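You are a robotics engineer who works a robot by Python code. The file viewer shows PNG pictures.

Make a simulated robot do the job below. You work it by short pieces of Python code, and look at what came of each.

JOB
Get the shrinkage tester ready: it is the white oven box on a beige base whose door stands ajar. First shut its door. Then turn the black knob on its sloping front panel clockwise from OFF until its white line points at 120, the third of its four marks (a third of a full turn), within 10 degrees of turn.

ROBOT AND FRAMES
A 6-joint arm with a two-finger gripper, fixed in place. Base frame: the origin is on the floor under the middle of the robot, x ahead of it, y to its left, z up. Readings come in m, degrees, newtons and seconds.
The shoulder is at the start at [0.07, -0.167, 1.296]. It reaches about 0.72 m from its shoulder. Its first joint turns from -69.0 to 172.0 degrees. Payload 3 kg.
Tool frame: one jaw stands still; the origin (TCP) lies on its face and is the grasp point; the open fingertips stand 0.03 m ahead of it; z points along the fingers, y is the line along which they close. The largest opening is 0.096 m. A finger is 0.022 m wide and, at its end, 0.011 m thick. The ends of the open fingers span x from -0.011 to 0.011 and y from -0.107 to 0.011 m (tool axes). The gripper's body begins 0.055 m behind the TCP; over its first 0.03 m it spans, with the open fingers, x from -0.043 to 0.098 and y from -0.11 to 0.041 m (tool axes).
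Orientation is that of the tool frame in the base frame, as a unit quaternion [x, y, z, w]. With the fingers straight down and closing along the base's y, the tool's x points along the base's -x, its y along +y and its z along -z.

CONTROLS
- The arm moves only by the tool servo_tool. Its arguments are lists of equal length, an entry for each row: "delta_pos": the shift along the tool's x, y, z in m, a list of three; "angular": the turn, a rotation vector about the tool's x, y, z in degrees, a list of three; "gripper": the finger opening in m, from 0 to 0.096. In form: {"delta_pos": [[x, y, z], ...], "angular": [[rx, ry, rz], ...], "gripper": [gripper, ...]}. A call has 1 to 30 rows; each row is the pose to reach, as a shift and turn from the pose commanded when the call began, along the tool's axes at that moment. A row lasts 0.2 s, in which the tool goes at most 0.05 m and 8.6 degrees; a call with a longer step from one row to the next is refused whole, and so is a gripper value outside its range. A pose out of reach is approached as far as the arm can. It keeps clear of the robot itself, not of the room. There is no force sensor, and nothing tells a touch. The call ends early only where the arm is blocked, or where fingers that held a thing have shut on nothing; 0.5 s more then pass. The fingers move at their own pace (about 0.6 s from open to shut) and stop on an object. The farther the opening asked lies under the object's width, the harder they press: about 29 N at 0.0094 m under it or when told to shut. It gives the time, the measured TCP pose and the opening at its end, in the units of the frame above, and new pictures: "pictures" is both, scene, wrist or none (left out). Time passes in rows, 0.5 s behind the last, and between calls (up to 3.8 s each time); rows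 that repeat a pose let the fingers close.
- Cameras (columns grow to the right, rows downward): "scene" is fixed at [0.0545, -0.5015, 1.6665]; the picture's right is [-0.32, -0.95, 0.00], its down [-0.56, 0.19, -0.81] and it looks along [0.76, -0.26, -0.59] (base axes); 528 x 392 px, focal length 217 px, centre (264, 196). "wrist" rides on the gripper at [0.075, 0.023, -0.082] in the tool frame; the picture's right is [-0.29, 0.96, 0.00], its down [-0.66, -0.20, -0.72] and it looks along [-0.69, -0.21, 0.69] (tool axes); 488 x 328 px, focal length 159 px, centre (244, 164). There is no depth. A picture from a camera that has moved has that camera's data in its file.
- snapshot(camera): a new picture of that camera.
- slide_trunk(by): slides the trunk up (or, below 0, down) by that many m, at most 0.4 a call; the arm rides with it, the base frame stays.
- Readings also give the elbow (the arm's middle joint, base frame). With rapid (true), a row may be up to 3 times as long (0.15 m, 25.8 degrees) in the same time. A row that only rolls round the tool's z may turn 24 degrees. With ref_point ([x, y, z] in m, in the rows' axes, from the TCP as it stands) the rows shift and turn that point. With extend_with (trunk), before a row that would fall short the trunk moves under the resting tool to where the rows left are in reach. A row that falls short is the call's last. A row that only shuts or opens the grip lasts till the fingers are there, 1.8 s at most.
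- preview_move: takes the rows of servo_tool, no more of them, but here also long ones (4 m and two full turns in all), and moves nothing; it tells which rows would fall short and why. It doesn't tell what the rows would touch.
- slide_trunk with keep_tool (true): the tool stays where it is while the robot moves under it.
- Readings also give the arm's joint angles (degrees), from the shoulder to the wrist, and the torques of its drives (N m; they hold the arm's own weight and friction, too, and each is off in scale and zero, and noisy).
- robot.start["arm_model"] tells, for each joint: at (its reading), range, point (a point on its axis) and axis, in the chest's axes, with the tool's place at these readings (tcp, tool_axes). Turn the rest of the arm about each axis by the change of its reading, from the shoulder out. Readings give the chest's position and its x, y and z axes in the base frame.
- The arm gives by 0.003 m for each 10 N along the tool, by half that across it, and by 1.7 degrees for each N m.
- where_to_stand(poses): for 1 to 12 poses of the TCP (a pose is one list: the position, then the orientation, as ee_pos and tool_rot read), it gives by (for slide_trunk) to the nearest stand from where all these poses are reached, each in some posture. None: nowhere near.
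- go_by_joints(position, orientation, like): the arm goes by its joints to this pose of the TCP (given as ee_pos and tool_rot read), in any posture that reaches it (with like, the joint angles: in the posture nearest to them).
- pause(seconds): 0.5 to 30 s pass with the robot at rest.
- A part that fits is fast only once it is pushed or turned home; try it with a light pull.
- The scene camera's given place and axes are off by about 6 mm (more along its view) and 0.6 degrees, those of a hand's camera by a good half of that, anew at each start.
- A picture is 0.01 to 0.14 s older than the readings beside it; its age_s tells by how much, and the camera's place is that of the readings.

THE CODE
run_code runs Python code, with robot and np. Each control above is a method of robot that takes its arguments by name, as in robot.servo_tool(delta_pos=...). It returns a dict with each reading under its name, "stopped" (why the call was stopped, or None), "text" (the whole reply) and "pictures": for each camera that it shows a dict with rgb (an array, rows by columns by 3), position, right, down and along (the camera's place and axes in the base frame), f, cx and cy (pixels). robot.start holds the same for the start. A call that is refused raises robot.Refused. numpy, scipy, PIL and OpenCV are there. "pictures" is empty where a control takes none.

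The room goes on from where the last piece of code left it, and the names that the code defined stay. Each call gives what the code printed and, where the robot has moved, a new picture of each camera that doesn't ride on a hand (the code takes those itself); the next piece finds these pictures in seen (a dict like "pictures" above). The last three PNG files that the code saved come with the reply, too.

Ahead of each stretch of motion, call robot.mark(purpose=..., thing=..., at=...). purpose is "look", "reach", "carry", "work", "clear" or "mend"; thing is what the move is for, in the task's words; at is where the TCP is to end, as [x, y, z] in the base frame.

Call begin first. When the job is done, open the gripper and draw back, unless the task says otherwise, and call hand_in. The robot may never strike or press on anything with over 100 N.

Request:
begin()

```text
The code runs in /workdir/runs/start0.
time_s: 0.0
ee_pos: [0.3473, -0.3851, 1.2789]
tool_rot: [0.0, 1.0, 0.001, 0.0]
finger_gap: 0.0963
joint angles: [7.9, 130.6, 0.0, 107.7, 131.0, -86.3, 13.4]
joint torques: [8.36, 5.75, -0.18, -4.55, -0.72, -0.09, -0.09]
elbow: [0.0726, -0.3618, 1.4671]
trunk travel left (down, up): [-0.874, 0.066]
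chest position: [0.0, -0.0029, 1.2975]
chest axes: [[1.0, -0.0004, -0.0001], [0.0004, 1.0, 0.0026], [0.0001, -0.0026, 1.0]]
at 0 s; pictures: scene
```

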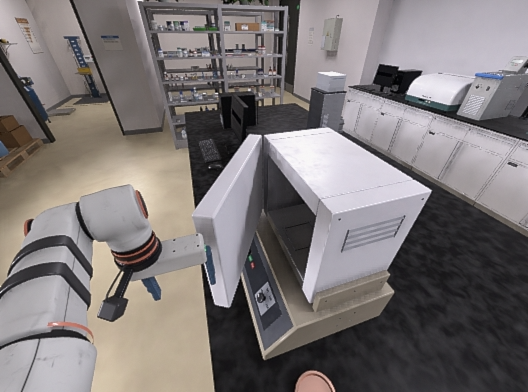

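```python
import numpy as np, cv2
from PIL import Image
print({k:v for k,v in robot.start.items() if k not in('pictures',)})
s=robot.snapshot(camera='scene'); w=robot.snapshot(camera='wrist')
S0=s['pictures']['scene']; W0=w['pictures']['wrist']
for p in (S0,W0): print({k:v for k,v in p.items() if k!='rgb'})
def up(p,name,k=3,box=None):
    im=p['rgb'] if isinstance(p,dict) else p
    if box: im=im[box[1]:box[3],box[0]:box[2]]
    Image.fromarray(np.ascontiguousarray(im).astype(np.uint8)).resize((im.shape[1]*k,im.shape[0]*k),Image.BICUBIC).save(name)
up(S0,'s.png',3); up(W0,'w.png',3); up(S0,'s2.png',6,(180,200,340,380))
```

```text
{'stopped': None, 'text': 'time_s: 0.0\nee_pos: [0.3473, -0.3851, 1.2789]\ntool_rot: [0.0, 1.0, 0.001, 0.0]\nfinger_gap: 0.0963\njoint angles: [7.9, 130.6, 0.0, 107.7, 131.0, -86.3, 13.4]\njoint torques: [8.36, 5.75, -0.18, -4.55, -0.72, -0.09, -0.09]\nelbow: [0.0726, -0.3618, 1.4671]\ntrunk travel left (down, up): [-0.874, 0.066]\nchest position: [0.0, -0.0029, 1.2975]\nchest axes: [[1.0, -0.0004, -0.0001], [0.0004, 1.0, 0.0026], [0.0001, -0.0026, 1.0]]', 'time_s': 0.0, 'ee_pos': [0.3473, -0.3851, 1.2789], 'tool_rot': [0.0, 1.0, 0.001, 0.0], 'finger_gap': 0.0963, 'joint angles': [7.9, 130.6, 0.0, 107.7, 131.0, -86.3, 13.4], 'joint torques': [8.36, 5.75, -0.18, -4.55, -0.72, -0.09, -0.09], 'elbow': [0.0726, -0.3618, 1.4671], 'trunk travel left (down, up)': [-0.874, 0.066], 'chest position': [0.0, -0.0029, 1.2975], 'chest axes': [[1.0, -0.0004, -0.0001], [0.0004, 1.0, 0.0026], [0.0001, -0.0026, 1.0]], 'arm_model': {'at': [7.87, 130.62, 0.0, 107.69, 131.03, -86.26, 13.4], 'range': [[-66.0, 170.0], [-23.0, 147.0], [0.0, 0.0], [2.0, 144.0], [-164.0, 164.0], [-115.0, 115.0], [-172.0, 172.0]], 'point': [[0.0698, -0.0993, 0.0002], [0.0698, -0.1636,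 0.0004], [0.0628, -0.2233, 0.0514], [0.0737, -0.3624, 0.174], [0.1609, -0.363, 0.1866], [0.3467, -0.3774, 0.1751], [0.3467, -0.3776, 0.1201]], 'axis': [[0.0, -1.0, 0.0026], [-0.9906, -0.0004, -0.1371], [0.0, 0.0, 0.0], [-0.1041, 0.6529, 0.7502], [0.9708, 0.2305, -0.066], [0.2313, -0.9729, 0.0038], [0.0001, -0.0039, -1.0]], 'slides': [False, False, False, False, False, False, False], 'tcp': [0.3467, -0.3782, -0.0149], 'tool_axes': [[-1.0, 0.0005, -0.0001], [0.0005, 1.0, -0.0039], [0.0001, -0.0039, -1.0]]}}
{'position': array([ 0.0545, -0.5015,  1.6665]), 'right': array([-0.3172, -0.9483,  0.    ]), 'down': array([-0.5623,  0.1881, -0.8052]), 'along': array([ 0.7636, -0.2554, -0.593 ]), 'f': 216.7, 'cx': 264.0, 'cy': 196.0, 'age_s': 0.112}
{'position': array([ 0.2718, -0.3623,  1.3611]), 'right': array([ 2.955e-01,  9.553e-01, -5.000e-04]), 'down': array([ 0.6596, -0.2036,  0.7235]), 'along': array([ 0.691 , -0.2142, -0.6904]), 'f': 159.3, 'cx': 244.0, 'cy': 164.0, 'age_s': 0.121}
at 0 s; pictures: s.png, w.png, s2.png
```

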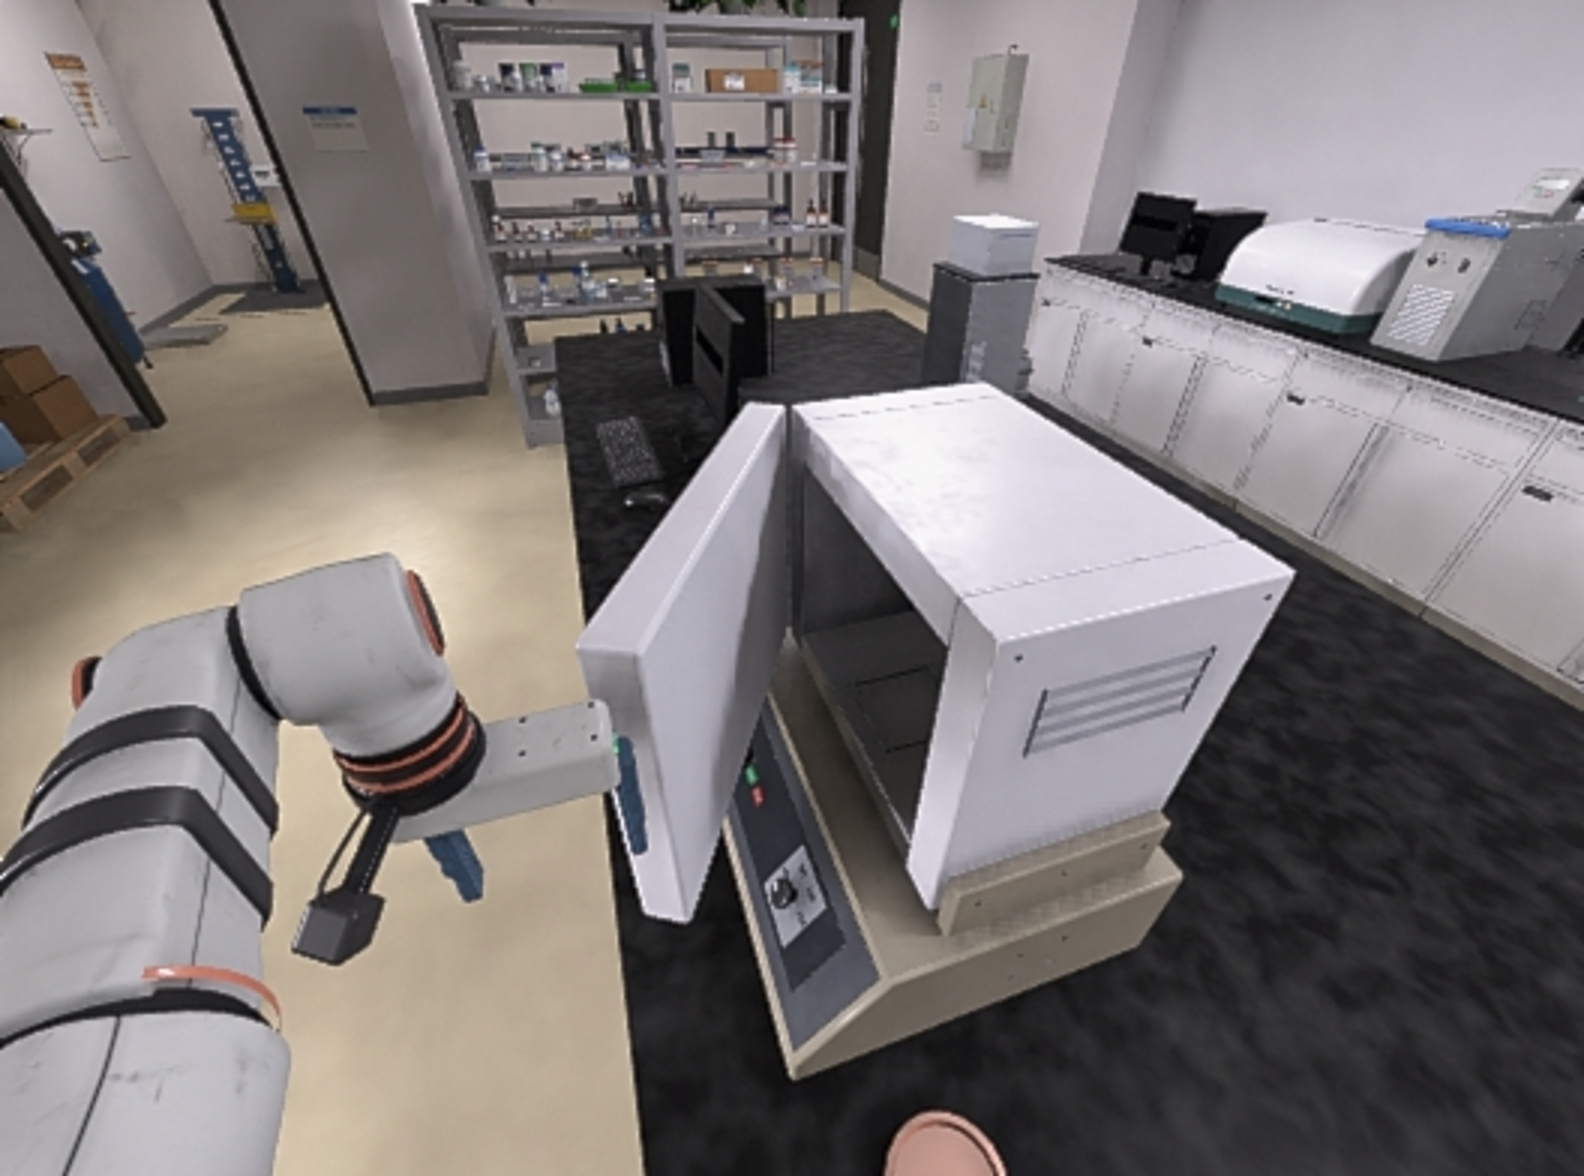

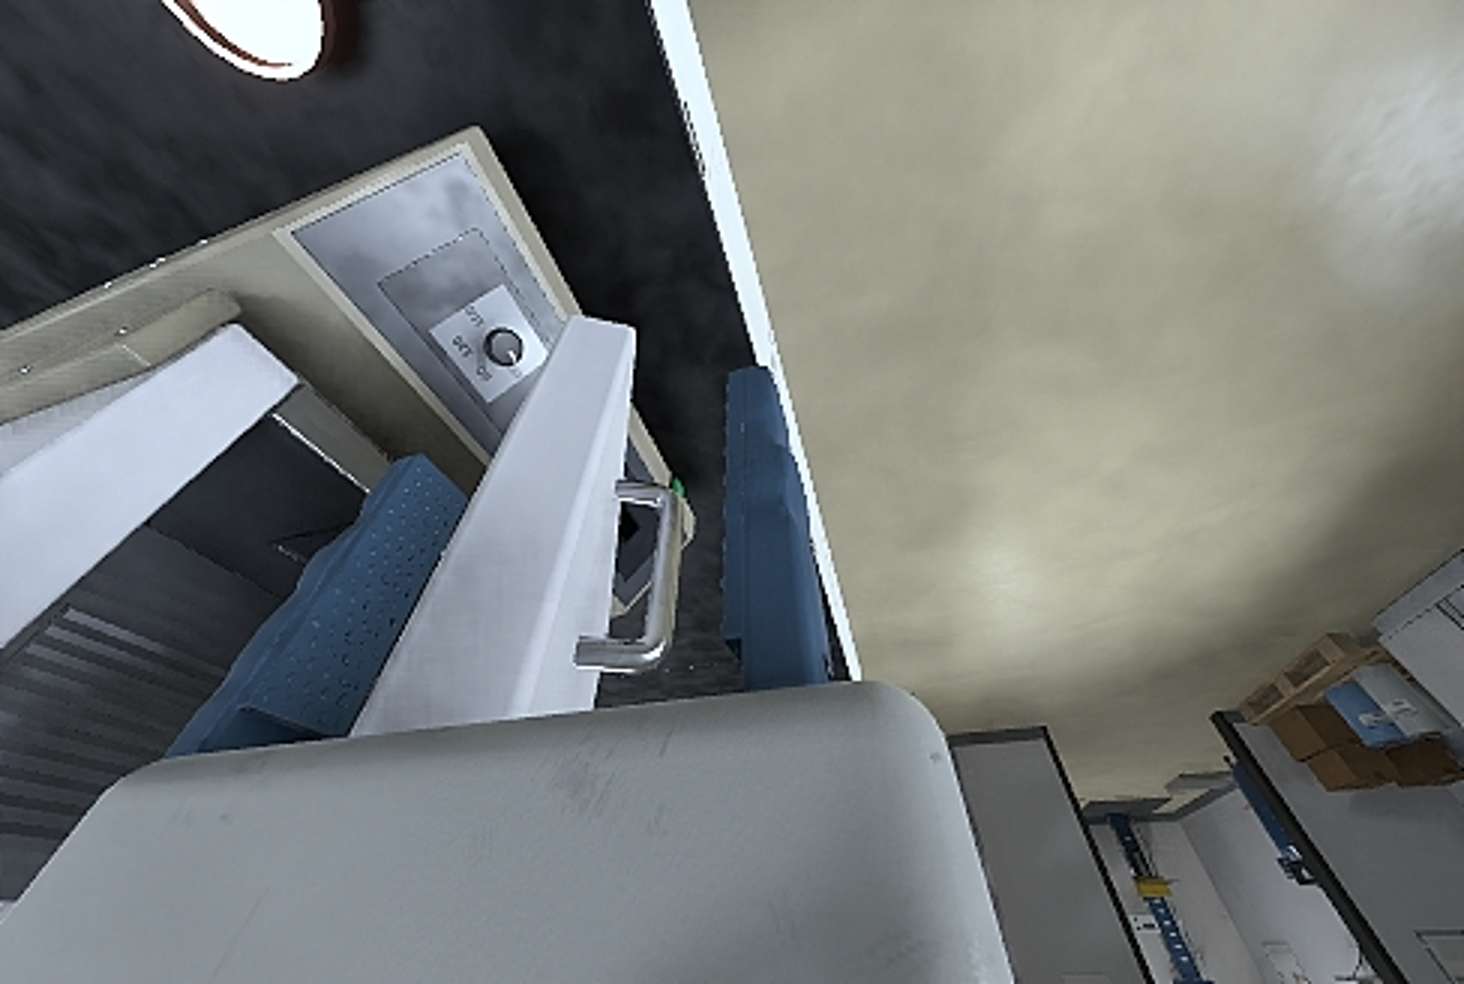

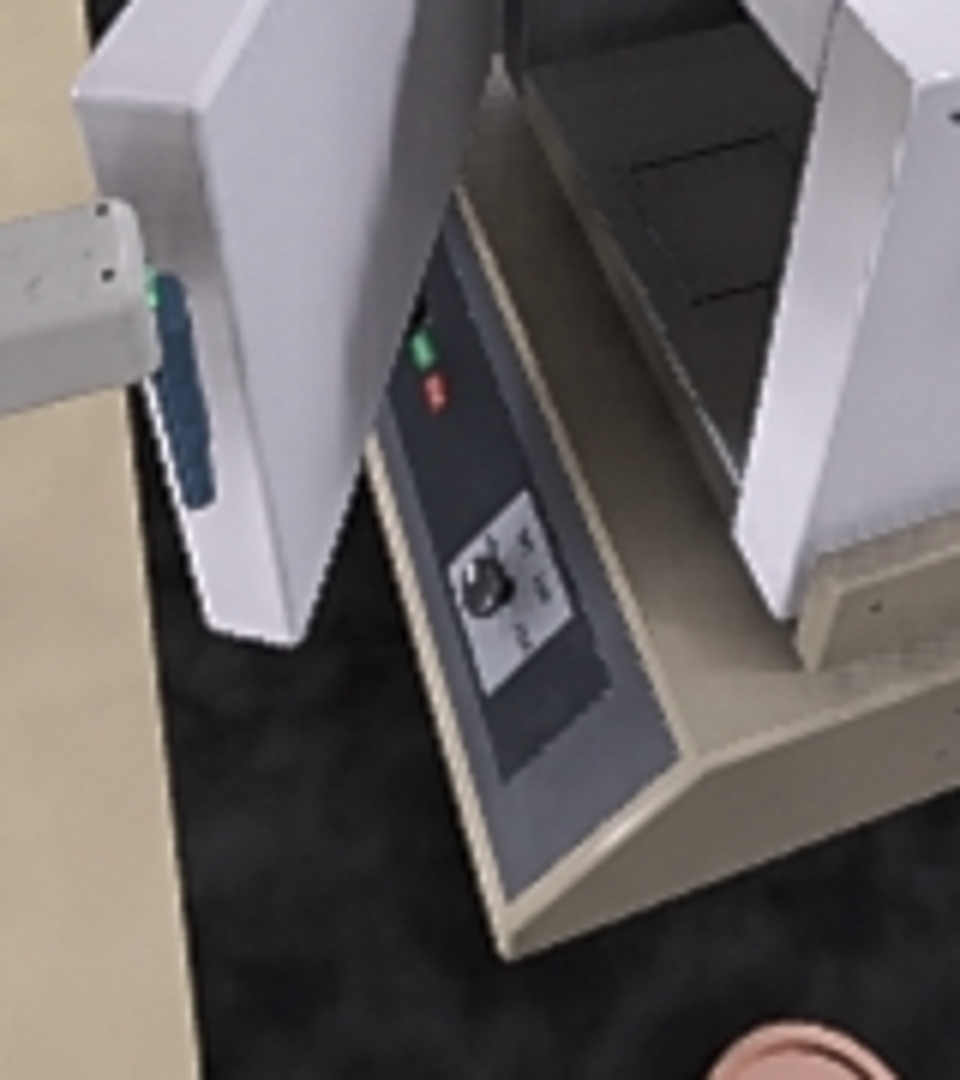

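```python
from scipy.spatial.transform import Rotation as R
np.set_printoptions(precision=4,suppress=True)
def ray(p,u,v):
    d=np.array(p['along'])+np.array(p['right'])*(u-p['cx'])/p['f']+np.array(p['down'])*(v-p['cy'])/p['f']
    return np.array(p['position']),d/np.linalg.norm(d)
def tri(*obs):
    A=np.zeros((3,3));b=np.zeros(3);rs=[]
    for p,u,v in obs:
        o,d=ray(p,u,v);M=np.eye(3)-np.outer(d,d);A+=M;b+=M@o;rs.append((o,M))
    x=np.linalg.solve(A,b)
    return x,[round(float(np.linalg.norm(M@(x-o))),4) for o,M in rs]
def proj(p,x):
    d=np.array(x)-p['position'];z=d@p['along']
    return np.array([p['cx']+p['f']*(d@p['right'])/z,p['cy']+p['f']*(d@p['down'])/z])
def onz(p,u,v,z):
    o,d=ray(p,u,v);return o+d*(z-o[2])/d[2]
pairs={'base front corner':((793,1078),(477,127)),
'panel lo':((795,1050),(463,153)),
'panel hi':((880,977),(291,233)),
'plate lo near':((783,948),(502,285)),
'plate hi near':((828,908),(430,331)),
'plate hi far':((803,846),(489,403)),
'knob':((780,893),(503,347)),
'door bottom outer':((645,915),(634,329)),
'door bottom inner':((688,922),(572,317)),
'box bottom front':((930,910),(235,325)),
'box bottom front inner':((908,868),(299,380)),
}
for k,(a,b) in pairs.items():
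    print(k,*tri((S0,a[0]/3,a[1]/3),(W0,b[0]/3,b[1]/3)))
up(W0,'w.png',8,(120,70,240,170)); up(S0,'s.png',12,(240,270,290,330))
```

```text
base front corner [ 0.2801 -0.5792  0.8809] [0.004, 0.004]
panel lo [ 0.2903 -0.5843  0.9173] [0.003, 0.003]
panel hi [ 0.2874 -0.6651  1.0255] [0.0038, 0.0038]
plate lo near [ 0.3743 -0.5986  0.9511] [0.0052, 0.0052]
plate hi near [ 0.3756 -0.6481  1.001 ] [0.0051, 0.0051]
plate hi far [ 0.4468 -0.6449  1.006 ] [0.0044, 0.0044]
knob [ 0.4087 -0.6062  0.9944] [0.0038, 0.0038]
door bottom outer [ 0.397  -0.47    1.0586] [0.0054, 0.0054]
door bottom inner [ 0.3792 -0.5072  1.0548] [0.005, 0.005]
box bottom front [ 0.3172 -0.7278  1.0547] [0.0048, 0.0048]
box bottom front inner [ 0.3628 -0.7272  1.054 ] [0.0049, 0.0049]
at 0 s; pictures: w.png, s.png
```

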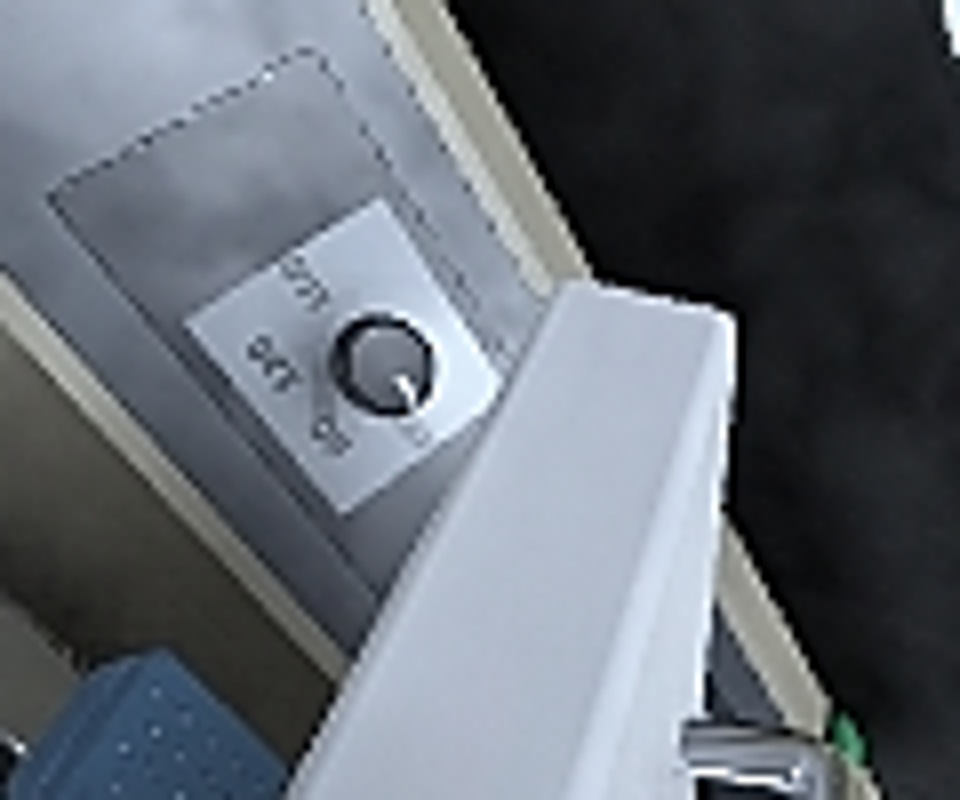

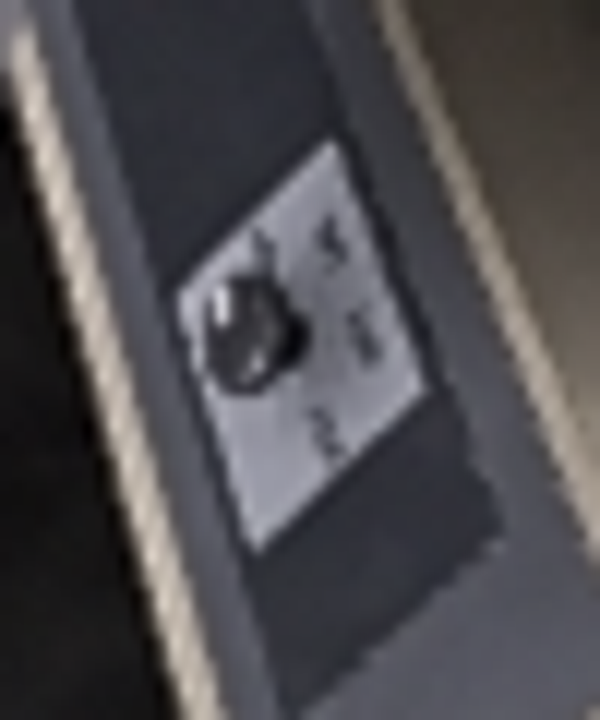

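```python
def onplane(p,u,v,pt,n):
    o,d=ray(p,u,v);n=np.array(n,float);return o+d*((np.array(pt)-o)@n)/(d@n)
def vert(p,u,v,xy):
    o,d=ray(p,u,v);t=((np.array(xy)-o[:2])@d[:2])/(d[:2]@d[:2]);return o+t*d
print(vert(S0,1000/3,642/3,(0.3172,-0.7278)),vert(S0,578/3,648/3,(0.397,-0.47)),vert(S0,640/3,653/3,(0.379,-0.507)))
for z in (1.33,1.35):
  print(z)
  for k,a in {'box near front':(1000,642),'box far front':(792,405),'box far back':(985,383),'box near back':(1295,572),'door far in':(785,405),'door far out':(748,403),'door near out':(578,648),'door near in':(640,653)}.items():
    print(k,onz(S0,a[0]/3,a[1]/3,z))
T0=np.array(robot.start['ee_pos']);R0=R.from_quat(robot.start['tool_rot'])
for q in ([0,0.0055,0.03],[0,-0.1015,0.03]):
    print(proj(S0,T0+R0.apply(q))*3,proj(W0,T0+R0.apply(q))*3)
for a in((555,340),(640,1170)): print(onz(S0,a[0]/3,a[1]/3,0.885))
up(W0,'w.png',8,(150,120,270,250)); up(S0,'s.png',8,(120,210,240,320));up(S0,'s2.png',10,(230,120,300,230))
```

```text
[ 0.3144 -0.7309  1.3878] [ 0.397  -0.4704  1.3864] [ 0.379  -0.5077  1.3869]
1.33
box near front [ 0.3683 -0.7785  1.33  ]
box far front [ 0.9013 -0.7847  1.33  ]
box far back [ 0.8948 -1.0932  1.33  ]
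box near back [ 0.3668 -1.0849  1.33  ]
door far in [ 0.9044 -0.7754  1.33  ]
door far out [ 0.9285 -0.7278  1.33  ]
door near out [ 0.466  -0.4641  1.33  ]
door near in [ 0.445  -0.5089  1.33  ]
1.35
box near front [ 0.3497 -0.762   1.35  ]
box far front [ 0.851  -0.7679  1.35  ]
box far back [ 0.8448 -1.058   1.35  ]
box near back [ 0.3483 -1.0502  1.35  ]
door far in [ 0.8539 -0.7591  1.35  ]
door far out [ 0.8766 -0.7144  1.35  ]
door near out [ 0.4416 -0.4663  1.35  ]
door near in [ 0.4218 -0.5085  1.35  ]
[483.9403 875.3939] [753.1385 392.1359]
[643.1254 830.7698] [437.6556 472.9663]
[ 3.0449 -0.4508  0.885 ]
[ 0.2534 -0.4214  0.885 ]
at 0 s; pictures: w.png, s.png, s2.png
```

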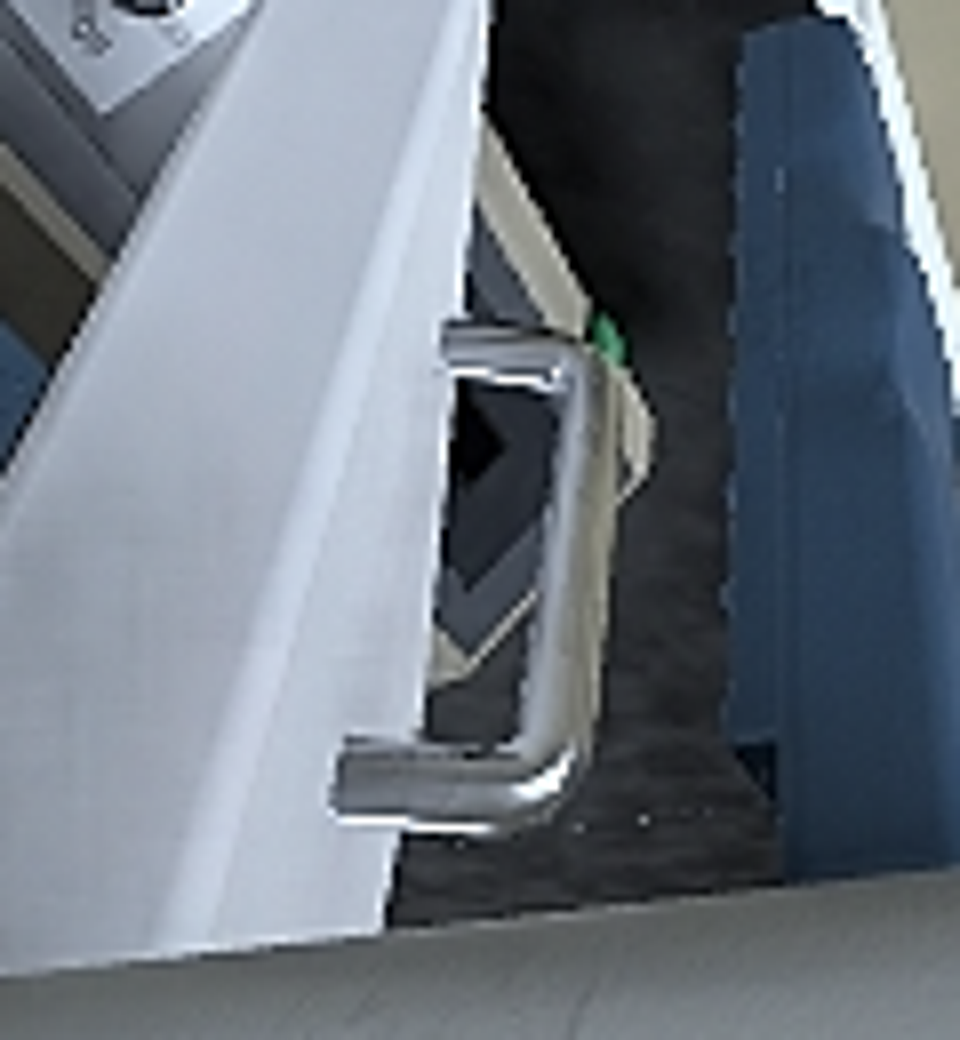

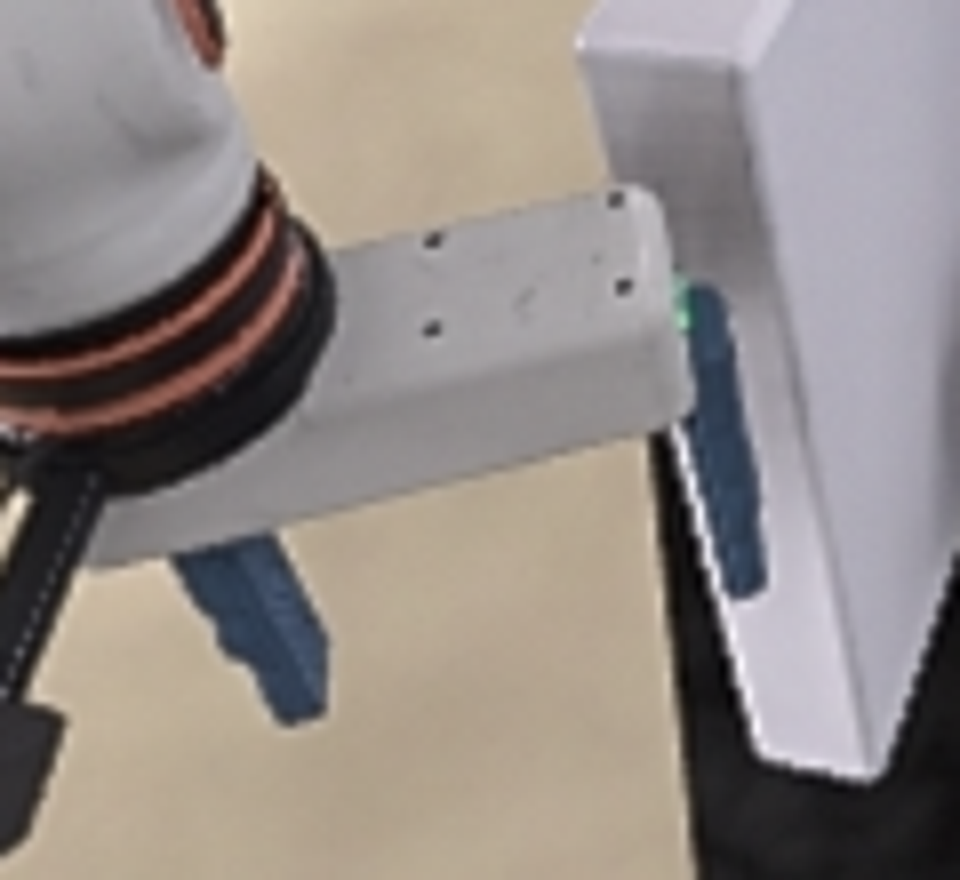

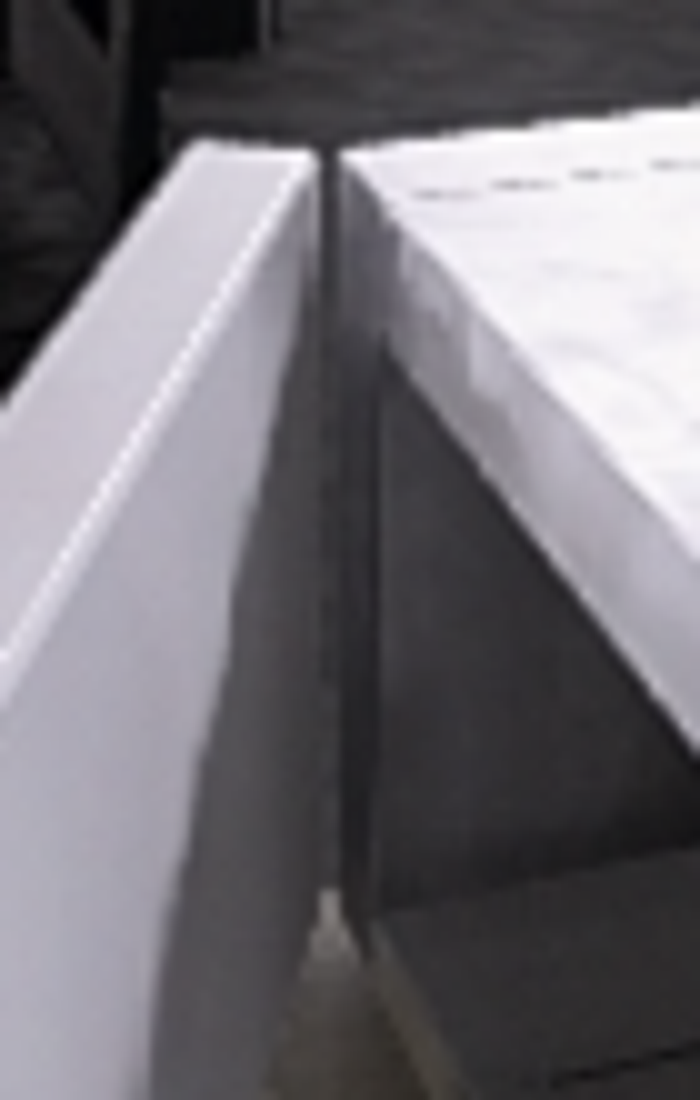

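```python
z=1.387
P={}
for k,a in {'box near front':(1000,642),'box far front':(792,405),'box far back':(985,383),'box near back':(1295,572),'door far in':(785,405),'door far out':(748,402),'door near out':(578,648),'door near in':(640,653)}.items():
    P[k]=onz(S0,a[0]/3,a[1]/3,z);print(k,P[k])
d=P['door near out']-P['door far out'];print(np.linalg.norm(d),np.degrees(np.arctan2(d[1],-d[0])))
d/=np.linalg.norm(d);n=np.array([d[1],-d[0],0]);print(n)
h1=onplane(W0,150+445/8,120+345/8,P['door near out'],n);h2=onplane(W0,150+335/8,120+780/8,P['door near out'],n)
print(h1,h2)
print(onplane(W0,150+590/8,120+365/8,h1,d),onplane(W0,150+555/8,120+780/8,h2,d))
print(robot.preview_move.__doc__)
```

```text
box near front [ 0.3152 -0.7316  1.387 ]
box far front [ 0.7579 -0.7368  1.387 ]
box far back [ 0.7524 -0.993   1.387 ]
box near back [ 0.3139 -0.9861  1.387 ]
door far in [ 0.7605 -0.729   1.387 ]
door far out [ 0.7836 -0.6904  1.387 ]
door near out [ 0.3963 -0.4705  1.387 ]
door near in [ 0.3788 -0.5077  1.387 ]
0.4453635822936345 29.589197261569232
[0.4938 0.8696 0.    ]
[ 0.5191 -0.5401  1.0825] [ 0.5034 -0.5312  1.2341]
[ 0.5417 -0.5003  1.0819] [ 0.5273 -0.4891  1.2292]
None
at 0 s; pictures: none, as the robot has not moved
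```

```python
from scipy.spatial.transform import Slerp
from scipy.optimize import least_squares
AM=robot.start['arm_model']
def fk(q,rd=robot.start,full=False):
    C=np.array(rd['chest position']);CA=np.array(rd['chest axes']).T
    Rm=np.eye(3);t=np.zeros(3);pts=[];axs=[]
    for i in range(7):
        p=np.array(AM['point'][i]);a=np.array(AM['axis'][i])
        pts.append(C+CA@(Rm@p+t));axs.append(CA@Rm@a)
        Ri=R.from_rotvec(a*np.radians(q[i]-AM['at'][i])).as_matrix()
        t=t+Rm@(p-Ri@p);Rm=Rm@Ri
    pos=C+CA@(Rm@np.array(AM['tcp'])+t);rot=R.from_matrix(CA@Rm@np.array(AM['tool_axes']).T)
    return (pos,rot,np.array(pts),np.array(axs)) if full else (pos,rot)
def ik(pos,rot,q0,rd=robot.start):
    def f(q):
        p,r=fk(q,rd);return np.r_[(p-pos)*3,(r*rot.inv()).as_rotvec(),q[2]*1e-3]
    s=least_squares(f,np.array(q0,float));return s.x,np.linalg.norm(s.fun)
print(fk(AM['at'])[0],fk(AM['at'])[1].as_quat())
def ori(tilt,yaw=0,roll=0):
    # tilt from straight down toward -y; yaw about base z; roll about tool z
    return R.from_euler('z',yaw,degrees=True)*R.from_euler('x',-tilt,degrees=True)*R.from_quat([0,1,0,0])*R.from_euler('z',roll,degrees=True)
H=np.array([0.759,-0.733,0]);
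def doorframe(a):
    a=np.radians(a);return np.array([-np.cos(a),np.sin(a),0]),np.array([np.sin(a),np.cos(a),0])
dd,nn=doorframe(30.3)
for k in P: print(k,(P[k]-H)@dd,(P[k]-H)@nn)
def boxpts(lo,hi,s=0.01):
    g=[np.linspace(a,b,max(2,int((b-a)/s)+1)) for a,b in zip(lo,hi)]
    return np.array(np.meshgrid(*g)).reshape(3,-1).T
def toolpts(g):
    f=np.vstack([boxpts([-.011,0,-.055],[.011,.011,.03]),boxpts([-.011,-g-.011,-.055],[.011,-g,.03])])
    b=np.vstack([boxpts([-.035,-.11,-.11],[.035,.041,-.055]),boxpts([.03,0,-.11],[.098,.045,-.06]),boxpts([-.045,-.045,-.24],[.045,.045,-.06])])
    return f,b
def boxd(x,lo,hi):
    q=np.maximum(np.array(lo)-x,x-np.array(hi));return (np.linalg.norm(np.maximum(q,0),axis=1)+np.minimum(q.max(1),0)).min()
def clear(pos,rot,g,a):
    dd,nn=doorframe(a);out=[]
    for x in toolpts(g):
        x=pos+rot.apply(x)-H;x=np.c_[x@dd,x@nn,x[:,2]]
        out+= [boxd(x,[0,0,1.055],[.445,.048,1.387]),boxd(x,[.30,.048,1.07],[.42,.10,1.28])]
    return np.array(out)
def pushpose(a,off=0,r=0.395,z=1.335,tilt=65):
    dd,nn=doorframe(a);rot=ori(tilt,-a*0.5)
    tip=H+dd*r+nn*(0.048+off)+[0,0,z]
    return tip-rot.apply([0,-0.008,0.03]),rot
def ease(s): return s*s*(3-2*s)
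pe,re=pushpose(30.3,0.05)
N=14;path=[];q=AM['at']
c1=T0+np.array([0.0,0.03,0.03]);c2=pe+np.array([-0.02,0.03,0.0])
for i in range(1,N+1):
    s=ease(i/N)
    p=(1-s)**3*T0+3*(1-s)**2*s*c1+3*(1-s)*s*s*c2+s**3*pe
    r=Slerp([0,1],R.concatenate([R0,re]))(s);g=max(0,0.096*(1-i/8))
    path.append((p,r,g));q,e=ik(p,r,q);print(p,np.round(q),round(e,4),clear(p,r,g,30.3))
for a in (30,20,10,0):
    p,r=pushpose(a);q,e=ik(p,r,q);print(a,p,np.round(q),round(e,4),clear(p,r,0,a),fk(q,full=True)[2][3])
for ro in (60,120,180):
    r=ori(47,0,ro);p=np.array([0.41,-0.622,0.978])-r.apply([0,-0.014,0.035]);q,e=ik(p,r,q);print(ro,p,np.round(q),round(e,4),clear(p,r,0.03,0),fk(q,full=True)[2][3])
```

```text
[ 0.3465 -0.3812  1.2816] [ 0.0004  1.     -0.0007 -0.    ]
box near front 0.3839297374057006 -0.2226956758226867
box far front -0.0009054357367759136 -0.003820872185053556
box far back -0.1254922236004278 -0.22775932419727196
box near back 0.25658903110309805 -0.4430634755955431
door far in 0.000775173222214881 0.004220063630762002
door far out 0.0002634599152298161 0.04922634807032606
door near out 0.4455927707923107 0.04370137683391119
door near in 0.4419183363019886 0.002743560182380673
[ 0.3474 -0.3838  1.2802] [  7. 131.  -0. 108. 130. -86.  14.] 0.0 [0.0292 0.0626 0.0014 0.0685]
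[ 0.3483 -0.3807  1.2839] [  6. 134.   0. 109. 131. -85.  14.] 0.0 [0.0362 0.0642 0.004  0.075 ]
[ 0.3515 -0.3771  1.2895] [  4. 140.  -0. 109. 132. -82.  15.] 0.0 [0.0414 0.0667 0.0059 0.0851]
[ 0.3585 -0.3743  1.2967] [  1. 147.   0. 109. 133. -79.  16.] 0.0 [0.0434 0.0677 0.0051 0.0975]
[ 0.37   -0.3736  1.3047] [ -4. 154.  -0. 107. 134. -77.  17.] 0.0 [0.0447 0.0649 0.0065 0.1049]
[ 0.3856 -0.3754  1.313 ] [ -9. 160.  -0. 104. 133. -77.  19.] 0.0 [0.0469 0.0586 0.0268 0.1105]
[ 0.4038 -0.3798  1.3209] [-14. 164.  -0. 100. 131. -77.  20.] 0.0 [0.0517 0.0497 0.0458 0.1152]
[ 0.4228 -0.3863  1.3278] [-20. 167.  -0.  95. 128. -79.  23.] 0.0 [0.056  0.0408 0.0627 0.119 ]
[ 0.4403 -0.3939  1.3332] [-25. 169.  -0.  90. 124. -81.  25.] 0.0 [0.0527 0.0349 0.0758 0.1196]
[ 0.4546 -0.4018  1.337 ] [-30. 170.   0.  86. 120. -83.  27.] 0.0 [0.052  0.0344 0.085  0.1169]
[ 0.4649 -0.4089  1.3392] [-34. 170.  -0.  83. 115. -85.  28.] 0.0 [0.0504 0.0354 0.0917 0.1119]
[ 0.4713 -0.4146  1.3401] [-37. 170.   0.  81. 112. -87.  30.] 0.0 [0.0483 0.0368 0.0959 0.1064]
[ 0.4745 -0.4183  1.3404] [-39. 170.  -0.  80. 110. -88.  31.] 0.0 [0.0466 0.0376 0.0979 0.1023]
[ 0.4754 -0.4196  1.3404] [-39. 170.   0.  79. 109. -89.  31.] 0.0 [0.0459 0.0379 0.0985 0.1007]
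30 [ 0.4488 -0.4644  1.3404] [-34. 160.  -0.  86.  99. -88.  33.] 0.0 [-0.0041  0.0378  0.053   0.0622] [ 0.2303 -0.2554  1.4872]
20 [ 0.4095 -0.5227  1.3404] [-22. 141.  -0.  97.  78. -91.  31.] 0.0 [-0.0032  0.0378  0.0568  0.0628] [ 0.1717 -0.3304  1.4775]
10 [ 0.381  -0.5867  1.3404] [-11. 121.   0.  96.  56. -93.  18.] 0.0 [-0.0022  0.0378  0.0602  0.064 ] [ 0.1232 -0.392   1.424 ]
0 [ 0.364  -0.6544  1.3404] [ -4. 108.  -0.  87.  43. -86.   1.] 0.0 [-0.0013  0.0378  0.0632  0.0652] [ 0.103  -0.4167  1.375 ]
60 [ 0.4221 -0.5916  0.9968] [-75. 133.   0.  75.  71. -42. 110.] 0.0 [0.0763 0.0519 0.0754 0.0234] [ 0.2505 -0.3578  1.3183]
120 [ 0.4221 -0.6012  1.007 ] [-73. 132.  -0.  74.  72. -42. 167.] 0.0 [0.0773 0.0529 0.0858 0.0338] [ 0.2463 -0.3613  1.3216]
180 [ 0.41   -0.606   1.0121] [-70. 128.  -0.  77.  67. -44. 227.] 0.0 [0.0743 0.0499 0.0913 0.0393] [ 0.2319 -0.3726  1.3278]
at 0 s; pictures: none, as the robot has not moved
```

```python
def pushpose(a,off=0,r=0.405,z=1.345,tilt=47):
    dd,nn=doorframe(a);rot=ori(tilt,0)
    tip=H+dd*r+nn*(0.047+off)+[0,0,z]
    return tip-rot.apply([0.011*min(1,a/10),-0.011,0.03]),rot
pe,re=pushpose(30.3,0.03)
N=14;path=[];q=AM['at']
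c1=T0+np.array([-0.025,0.03,0.03]);c2=pe+np.array([-0.03,0.05,0.0])
for i in range(1,N+1):
    s=ease(i/N)
    p=(1-s)**3*T0+3*(1-s)**2*s*c1+3*(1-s)*s*s*c2+s**3*pe
    r=Slerp([0,1],R.concatenate([R0,re]))(s);g=max(0,0.096*(1-i/7))
    path.append((p,r,g));q,e=ik(p,r,q);print(p,np.round(q),round(e,4),clear(p,r,min(.096,max(0,0.096*(1-(i-2)/7))),30.3))
for a in (30,20,10,0):
    p,r=pushpose(a);q,e=ik(p,r,q);print(a,p,np.round(q),round(e,4),clear(p,r,0,a),fk(q,full=True)[2][3])
for dz in (0,.1,.2,.3):
  rd=dict(robot.start);rd['chest position']=np.array(rd['chest position'])-[0,0,dz]
  for ro in (-60,0,45,165):
    r=ori(47,0,ro);p=np.array([0.41,-0.622,0.978])-r.apply([0,-0.014,0.035]);q,e=ik(p,r,q,rd);print(dz,ro,p,np.round(q),round(e,4),clear(p,r,0.03,0),fk(q,rd,full=True)[2][3])
```

```text
[ 0.3463 -0.3838  1.2802] [  8. 130.   0. 108. 130. -87.  14.] 0.0 [0.0239 0.0633 0.0021 0.0687]
[ 0.3443 -0.3806  1.284 ] [  9. 131.   0. 110. 130. -86.  15.] 0.0 [0.0267 0.0653 0.0063 0.0756]
[ 0.3436 -0.3768  1.2902] [  8. 135.  -0. 111. 130. -85.  15.] 0.0 [0.0356 0.0664 0.0105 0.0859]
[ 0.3464 -0.3738  1.2984] [  7. 140.  -0. 112. 131. -82.  15.] 0.0 [0.041  0.0671 0.012  0.0983]
[ 0.3539 -0.3727  1.3082] [  4. 147.   0. 111. 132. -80.  14.] 0.0 [0.0413 0.0678 0.009  0.1116]
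[ 0.3663 -0.3743  1.3188] [  0. 153.   0. 108. 133. -78.  13.] 0.0 [0.0401 0.0664 0.0198 0.12  ]
[ 0.3826 -0.3789  1.3294] [ -4. 157.  -0. 105. 132. -76.  13.] 0.0 [0.0413 0.0626 0.0374 0.126 ]
[ 0.4008 -0.3862  1.339 ] [ -8. 160.   0. 101. 130. -76.  12.] 0.0 [0.0448 0.057  0.0515 0.1305]
[ 0.4185 -0.3956  1.3467] [-12. 162.  -0.  97. 127. -75.  13.] 0.0 [0.0466 0.0505 0.0607 0.1323]
[ 0.4339 -0.4059  1.3522] [-16. 163.   0.  94. 124. -75.  13.] 0.0 [0.0415 0.046  0.0648 0.1298]
[ 0.4457 -0.416   1.3555] [-19. 163.  -0.  91. 120. -75.  14.] 0.0 [0.0378 0.0463 0.0662 0.1242]
[ 0.4535 -0.4246  1.357 ] [-21. 163.   0.  90. 117. -75.  15.] 0.0 [0.0337 0.0479 0.0662 0.1172]
[ 0.4578 -0.4306  1.3574] [-22. 162.  -0.  89. 114. -75.  15.] 0.0 [0.0303 0.0487 0.0655 0.1122]
[ 0.4592 -0.4327  1.3574] [-22. 162.   0.  89. 113. -75.  16.] 0.0 [0.029  0.0489 0.0651 0.1102]
30 [ 0.4428 -0.4604  1.3574] [-19. 156.  -0.  92. 107. -77.  16.] 0.0 [-0.001   0.0489  0.0424  0.0958] [ 0.1735 -0.2754  1.5144]
20 [ 0.4055 -0.5209  1.3574] [-11. 139.  -0.  94.  91. -82.  12.] 0.0 [-0.001   0.0489  0.0476  0.0951] [ 0.1344 -0.3372  1.4882]
10 [ 0.3793 -0.5869  1.3574] [ -7. 127.  -0.  87.  80. -85.   2.] 0.0 [-0.001   0.0489  0.0521  0.0951] [ 0.1167 -0.3754  1.4519]
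0 [ 0.354  -0.6566  1.3574] [ -9. 121.   0.  73.  77. -80. -11.] 0.0 [-0.001   0.0489  0.0556  0.096 ] [ 0.1176 -0.3905  1.4287]
0 -60 [ 0.3979 -0.5916  0.9968] [-70. 127.  -0.  82.  61. -46.  -7.] 0.0 [0.0763 0.0519 0.0754 0.0274] [ 0.2265 -0.3769  1.3264]
0 0 [ 0.41   -0.5869  0.9916] [-73. 131.   0.  79.  65. -44.  54.] 0.0 [0.0723 0.0479 0.0633 0.0113] [ 0.2416 -0.3654  1.3214]
0 45 [ 0.4199 -0.5897  0.9946] [-75. 133.  -0.  75.  70. -42.  96.] 0.0 [0.0724 0.048  0.0656 0.0136] [ 0.2494 -0.3587  1.3186]
0 165 [ 0.4136 -0.6056  1.0118] [-71. 129.  -0.  76.  69. -43. 212.] 0.0 [0.0723 0.0479 0.0857 0.0337] [ 0.2359 -0.3696  1.3265]
0.1 -60 [ 0.3979 -0.5916  0.9968] [-42. 115.   0.  92.  59. -64. 335.] 0.0 [0.0763 0.0519 0.0754 0.0274] [ 0.1647 -0.4042  1.2619]
0.1 0 [ 0.41   -0.5869  0.9916] [-47. 120.  -0.  90.  63. -60. 398.] 0.0 [0.0723 0.0479 0.0633 0.0113] [ 0.1856 -0.3928  1.2687]
0.1 45 [ 0.4199 -0.5897  0.9946] [-49. 124.  -0.  87.  67. -58. 442.] 0.0 [0.0724 0.048  0.0656 0.0136] [ 0.1986 -0.3845  1.2721]
0.1 165 [ 0.4136 -0.6056  1.0118] [-45. 121.  -0.  85.  66. -59. 557.] 0.0 [0.0723 0.0479 0.0857 0.0337] [ 0.1843 -0.3923  1.2723]
0.2 -60 [ 0.3979 -0.5916  0.9968] [-22. 113.  -0.  94.  63. -77. 680.] 0.0 [0.0763 0.0519 0.0754 0.0274] [ 0.1329 -0.4086  1.1816]
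0.2 0 [ 0.41   -0.5869  0.9916] [-27. 118.  -0.  93.  67. -73. 743.] 0.0 [0.0723 0.0479 0.0633 0.0113] [ 0.1507 -0.3979  1.1954]
0.2 45 [ 0.4199 -0.5897  0.9946] [-31. 122.  -0.  89.  71. -69. 788.] 0.0 [0.0724 0.048  0.0656 0.0136] [ 0.1649 -0.3884  1.2043]
0.2 165 [ 0.4136 -0.6056  1.0118] [-28. 121.  -0.  86.  71. -70. 903.] 0.0 [0.0723 0.0479 0.0857 0.0337] [ 0.1568 -0.3922  1.2032]
0.3 -60 [ 0.3979 -0.5916  0.9968] [ -14.  123.   -0.   89.   76.  -80. 1029.] 0.0 [0.0763 0.0519 0.0754 0.0274] [ 0.1314 -0.386   1.1306]
0.3 0 [ 0.41   -0.5869  0.9916] [ -18.  127.    0.   87.   79.  -77. 1091.] 0.0 [0.0723 0.0479 0.0633 0.0113] [ 0.1453 -0.3766  1.1383]
0.3 45 [ 0.4199 -0.5897  0.9946] [ -22.  130.    0.   83.   83.  -74. 1134.] 0.0 [0.0724 0.048  0.0656 0.0136] [ 0.159  -0.3671  1.1441]
0.3 165 [ 0.4136 -0.6056  1.0118] [ -22.  130.   -0.   78.   84.  -74. 1249.] 0.0 [0.0723 0.0479 0.0857 0.0337] [ 0.1575 -0.3674  1.1446]
at 0 s; pictures: none, as the robot has not moved
```

```python
cmd=[T0.copy(),R0]
def rows(path):
    p0,r0=cmd
    return dict(delta_pos=[r0.inv().apply(p-p0).tolist() for p,r,g in path],angular=[(r0.inv()*r).as_rotvec(degrees=True).tolist() for p,r,g in path],gripper=[float(g) for p,r,g in path])
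def go(path,pictures='both',**kw):
    global last
    last=robot.servo_tool(**rows(path),pictures=pictures,**kw)
    print(last['text'])
    if last['stopped']: cmd[:]=[np.array(last['ee_pos']),R.from_quat(last['tool_rot'])]
    else: cmd[:]=[np.array(path[-1][0]),path[-1][1]]
    return last
pe,re=pushpose(30.3,0.025,tilt=22,r=0.41)
N=10;path=[];q=AM['at']
c1=T0+np.array([-0.01,0.015,0.05]);c2=pe+np.array([-0.03,0.04,0.0])
for i in range(1,N+1):
    s=ease(i/N)
    p=(1-s)**3*T0+3*(1-s)**2*s*c1+3*(1-s)*s*s*c2+s**3*pe
    r=Slerp([0,1],R.concatenate([R0,re]))(s);g=max(0,0.096*(1-i/3))
    path.append((p,r,g));q,e=ik(p,r,q);print(p,np.round(q),round(e,4),clear(p,r,min(.096,max(0,0.096*(1-(i-3)/3))),30.3))
for a in (30,25,20,10,0):
    p,r=pushpose(a,tilt=47-25*a/30,r=0.41);q,e=ik(p,r,q);print(a,p,np.round(q),round(e,4),clear(p,r,0,a),fk(q,full=True)[2][3])
print(robot.preview_move(**rows(path))['text'])
```

```text
[ 0.3467 -0.384   1.2831] [  8. 131.  -0. 107. 131. -87.  13.] 0.0 [0.0235 0.0629 0.0016 0.0707]
[ 0.3471 -0.3819  1.2941] [  7. 135.  -0. 107. 133. -86.  12.] 0.0 [0.0237 0.0625 0.0032 0.0824]
[ 0.3526 -0.3816  1.3096] [  4. 141.   0. 104. 136. -84.   9.] 0.0 [ 0.0186  0.0575 -0.0001  0.0983]
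[ 0.3655 -0.3852  1.3266] [ -0. 147.  -0.  99. 139. -83.   6.] 0.0 [0.0212 0.0541 0.0062 0.1154]
[ 0.3848 -0.3932  1.3425] [ -6. 152.  -0.  91. 141. -83.   2.] 0.0 [0.0261 0.058  0.0254 0.1272]
[ 0.4067 -0.4049  1.3552] [-12. 155.   0.  82. 141. -84.  -2.] 0.0 [0.0443 0.0579 0.0396 0.1353]
[ 0.4267 -0.4181  1.3634] [-18. 157.   0.  74. 141. -85.  -5.] 0.0 [0.034  0.0554 0.0472 0.1397]
[ 0.4414 -0.4304  1.3674] [-23. 158.   0.  67. 140. -85.  -7.] 0.0 [0.0298 0.0559 0.0495 0.1389]
[ 0.4497 -0.4392  1.3686] [-26. 158.   0.  63. 139. -85.  -9.] 0.0 [0.0258 0.0567 0.0504 0.136 ]
[ 0.4523 -0.4425  1.3687] [-27. 158.  -0.  62. 139. -85.  -9.] 0.0 [0.024  0.0568 0.0502 0.1343]
30 [ 0.4384 -0.4659  1.3687] [-25. 154.  -0.  63. 135. -85. -10.] 0.0 [-0.001   0.0568  0.0396  0.1277] [ 0.1943 -0.2806  1.5003]
25 [ 0.4183 -0.494   1.3671] [-19. 149.   0.  71. 125. -83.  -8.] 0.0 [-0.001   0.0553  0.0412  0.1226] [ 0.1694 -0.3021  1.5009]
20 [ 0.4008 -0.524   1.3653] [-15. 143.   0.  76. 114. -83.  -6.] 0.0 [-0.001   0.0539  0.0431  0.1173] [ 0.1493 -0.3246  1.4933]
10 [ 0.3744 -0.5882  1.3616] [ -9. 131.  -0.  78.  93. -83.  -6.] 0.0 [-0.001   0.0513  0.0487  0.1066] [ 0.1247 -0.3646  1.463 ]
0 [ 0.349  -0.6566  1.3574] [ -6. 120.  -0.  74.  75. -81. -11.] 0.0 [-0.001   0.0489  0.0556  0.096 ] [ 0.1118 -0.394   1.4246]
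would fall short: row 4, 5, 6, 7, 8, 9, 10 (row 4: joint 2 at its end (1 is at the shoulder); short by 0.003 m and 0.0 degrees; the last pose is in reach with the trunk moved by 0.05 m; with extend_with the robot looks for a place from which the rows are in reach)
at 0 s; pictures: scene
```

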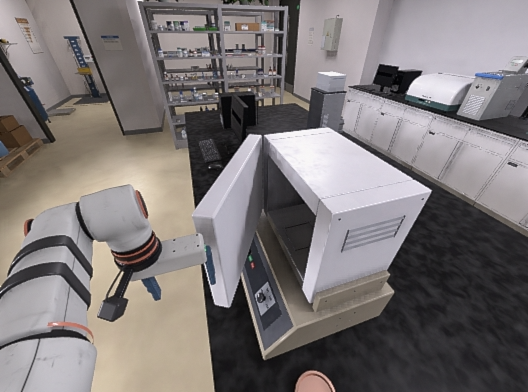

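```python
for a in ((160,762),(500,722),(860,682)):
    print(R0.inv().apply(onz(W0,a[0]/3,a[1]/3,T0[2]+0.055)-T0))
for dz in (0,0.06):
  rd=dict(robot.start);rd['chest position']=np.array(rd['chest position'])+[0,0,dz]
  for z in (1.31,1.345):
    for tilt in (25,47,65):
      for yaw in (0,20):
        dd,nn=doorframe(30.3);rot=ori(tilt,yaw);tip=H+dd*.415+nn*(0.047+.02)+[0,0,z];p=tip-rot.apply([0,-.011,.03])
        q,e=ik(p,rot,AM['at'],rd);print(dz,z,tilt,yaw,p,np.round(q),clear(p,rot,0,30.3))
```

```text
[ 0.0068 -0.1196 -0.0552]
[ 0.0067 -0.0388 -0.0551]
[ 0.0058  0.0203 -0.055 ]
0 1.31 25 0 [ 0.4345 -0.4431  1.3325] [-19. 154.   0.  82. 129. -78.   2.] [0.0135 0.0207 0.0165 0.0991]
0 1.31 25 20 [ 0.4267 -0.4445  1.3325] [ -9. 147.   0.  93. 122. -72. -12.] [0.0105 0.021  0.0114 0.1018]
0 1.31 47 0 [ 0.4345 -0.4363  1.3224] [-18. 156.  -0. 102. 105. -75.  25.] [0.0135 0.0139 0.0335 0.0828]
0 1.31 47 20 [ 0.4244 -0.4381  1.3224] [ -3. 139.   0. 117.  85. -74.  16.] [0.0105 0.0139 0.0245 0.0873]
0 1.31 65 0 [ 0.4345 -0.4339  1.3127] [-22. 156.   0. 111.  86. -82.  42.] [0.0135 0.0101 0.0536 0.0696]
0 1.31 65 20 [ 0.4236 -0.4359  1.3127] [ -7. 130.  -0. 127.  57. -88.  30.] [0.0105 0.0101 0.0427 0.0753]
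0 1.345 25 0 [ 0.4345 -0.4431  1.3675] [-20. 156.   0.  74. 133. -83.  -4.] [0.0135 0.0557 0.0475 0.1309]
0 1.345 25 20 [ 0.4267 -0.4445  1.3675] [-10. 151.   0.  85. 128. -75. -18.] [0.0105 0.0558 0.0423 0.1334]
0 1.345 47 0 [ 0.4345 -0.4363  1.3574] [-16. 159.   0.  97. 109. -77.  19.] [0.0135 0.0489 0.0574 0.108 ]
0 1.345 47 20 [ 0.4244 -0.4381  1.3574] [ -2. 145.   0. 112.  93. -72.  10.] [0.0105 0.0489 0.0486 0.1118]
0 1.345 65 0 [ 0.4345 -0.4339  1.3477] [-19. 158.  -0. 108.  90. -82.  36.] [0.0135 0.0451 0.0684 0.0867]
0 1.345 65 20 [ 0.4236 -0.4359  1.3477] [ -3. 136.  -0. 124.  64. -84.  27.] [0.0105 0.0451 0.0576 0.0916]
0.06 1.31 25 0 [ 0.4345 -0.4431  1.3325] [-20. 149.   0.  93. 121. -71.  11.] [0.0135 0.0207 0.0165 0.0991]
0.06 1.31 25 20 [ 0.4267 -0.4445  1.3325] [-10. 139.  -0. 103. 110. -68.  -2.] [0.0105 0.021  0.0114 0.1018]
0.06 1.31 47 0 [ 0.4345 -0.4363  1.3224] [-22. 151.  -0. 108.  97. -72.  35.] [0.0135 0.0139 0.0335 0.0828]
0.06 1.31 47 20 [ 0.4244 -0.4381  1.3224] [ -7. 128.  -0. 122.  72. -78.  24.] [0.0105 0.0139 0.0245 0.0873]
0.06 1.31 65 0 [ 0.4345 -0.4339  1.3127] [-29. 153.  -0. 114.  81. -81.  52.] [0.0135 0.0101 0.0536 0.0696]
0.06 1.31 65 20 [ 0.4236 -0.4359  1.3127] [-16. 122.  -0. 129.  47. -91.  37.] [0.0105 0.0101 0.0427 0.0753]
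0.06 1.345 25 0 [ 0.4345 -0.4431  1.3675] [-19. 152.   0.  87. 126. -74.   6.] [0.0135 0.0557 0.0475 0.1309]
0.06 1.345 25 20 [ 0.4267 -0.4445  1.3675] [ -9. 144.  -0.  97. 117. -70.  -8.] [0.0105 0.0558 0.0423 0.1334]
0.06 1.345 47 0 [ 0.4345 -0.4363  1.3574] [-19. 154.  -0. 105. 102. -73.  29.] [0.0135 0.0489 0.0574 0.108 ]
0.06 1.345 47 20 [ 0.4244 -0.4381  1.3574] [ -4. 134.  -0. 119.  80. -76.  20.] [0.0105 0.0489 0.0486 0.1118]
0.06 1.345 65 0 [ 0.4345 -0.4339  1.3477] [-25. 155.   0. 113.  84. -81.  46.] [0.0135 0.0451 0.0684 0.0867]
0.06 1.345 65 20 [ 0.4236 -0.4359  1.3477] [-10. 126.  -0. 128.  53. -90.  33.] [0.0105 0.0451 0.0576 0.0916]
at 0 s; pictures: none, as the robot has not moved
```

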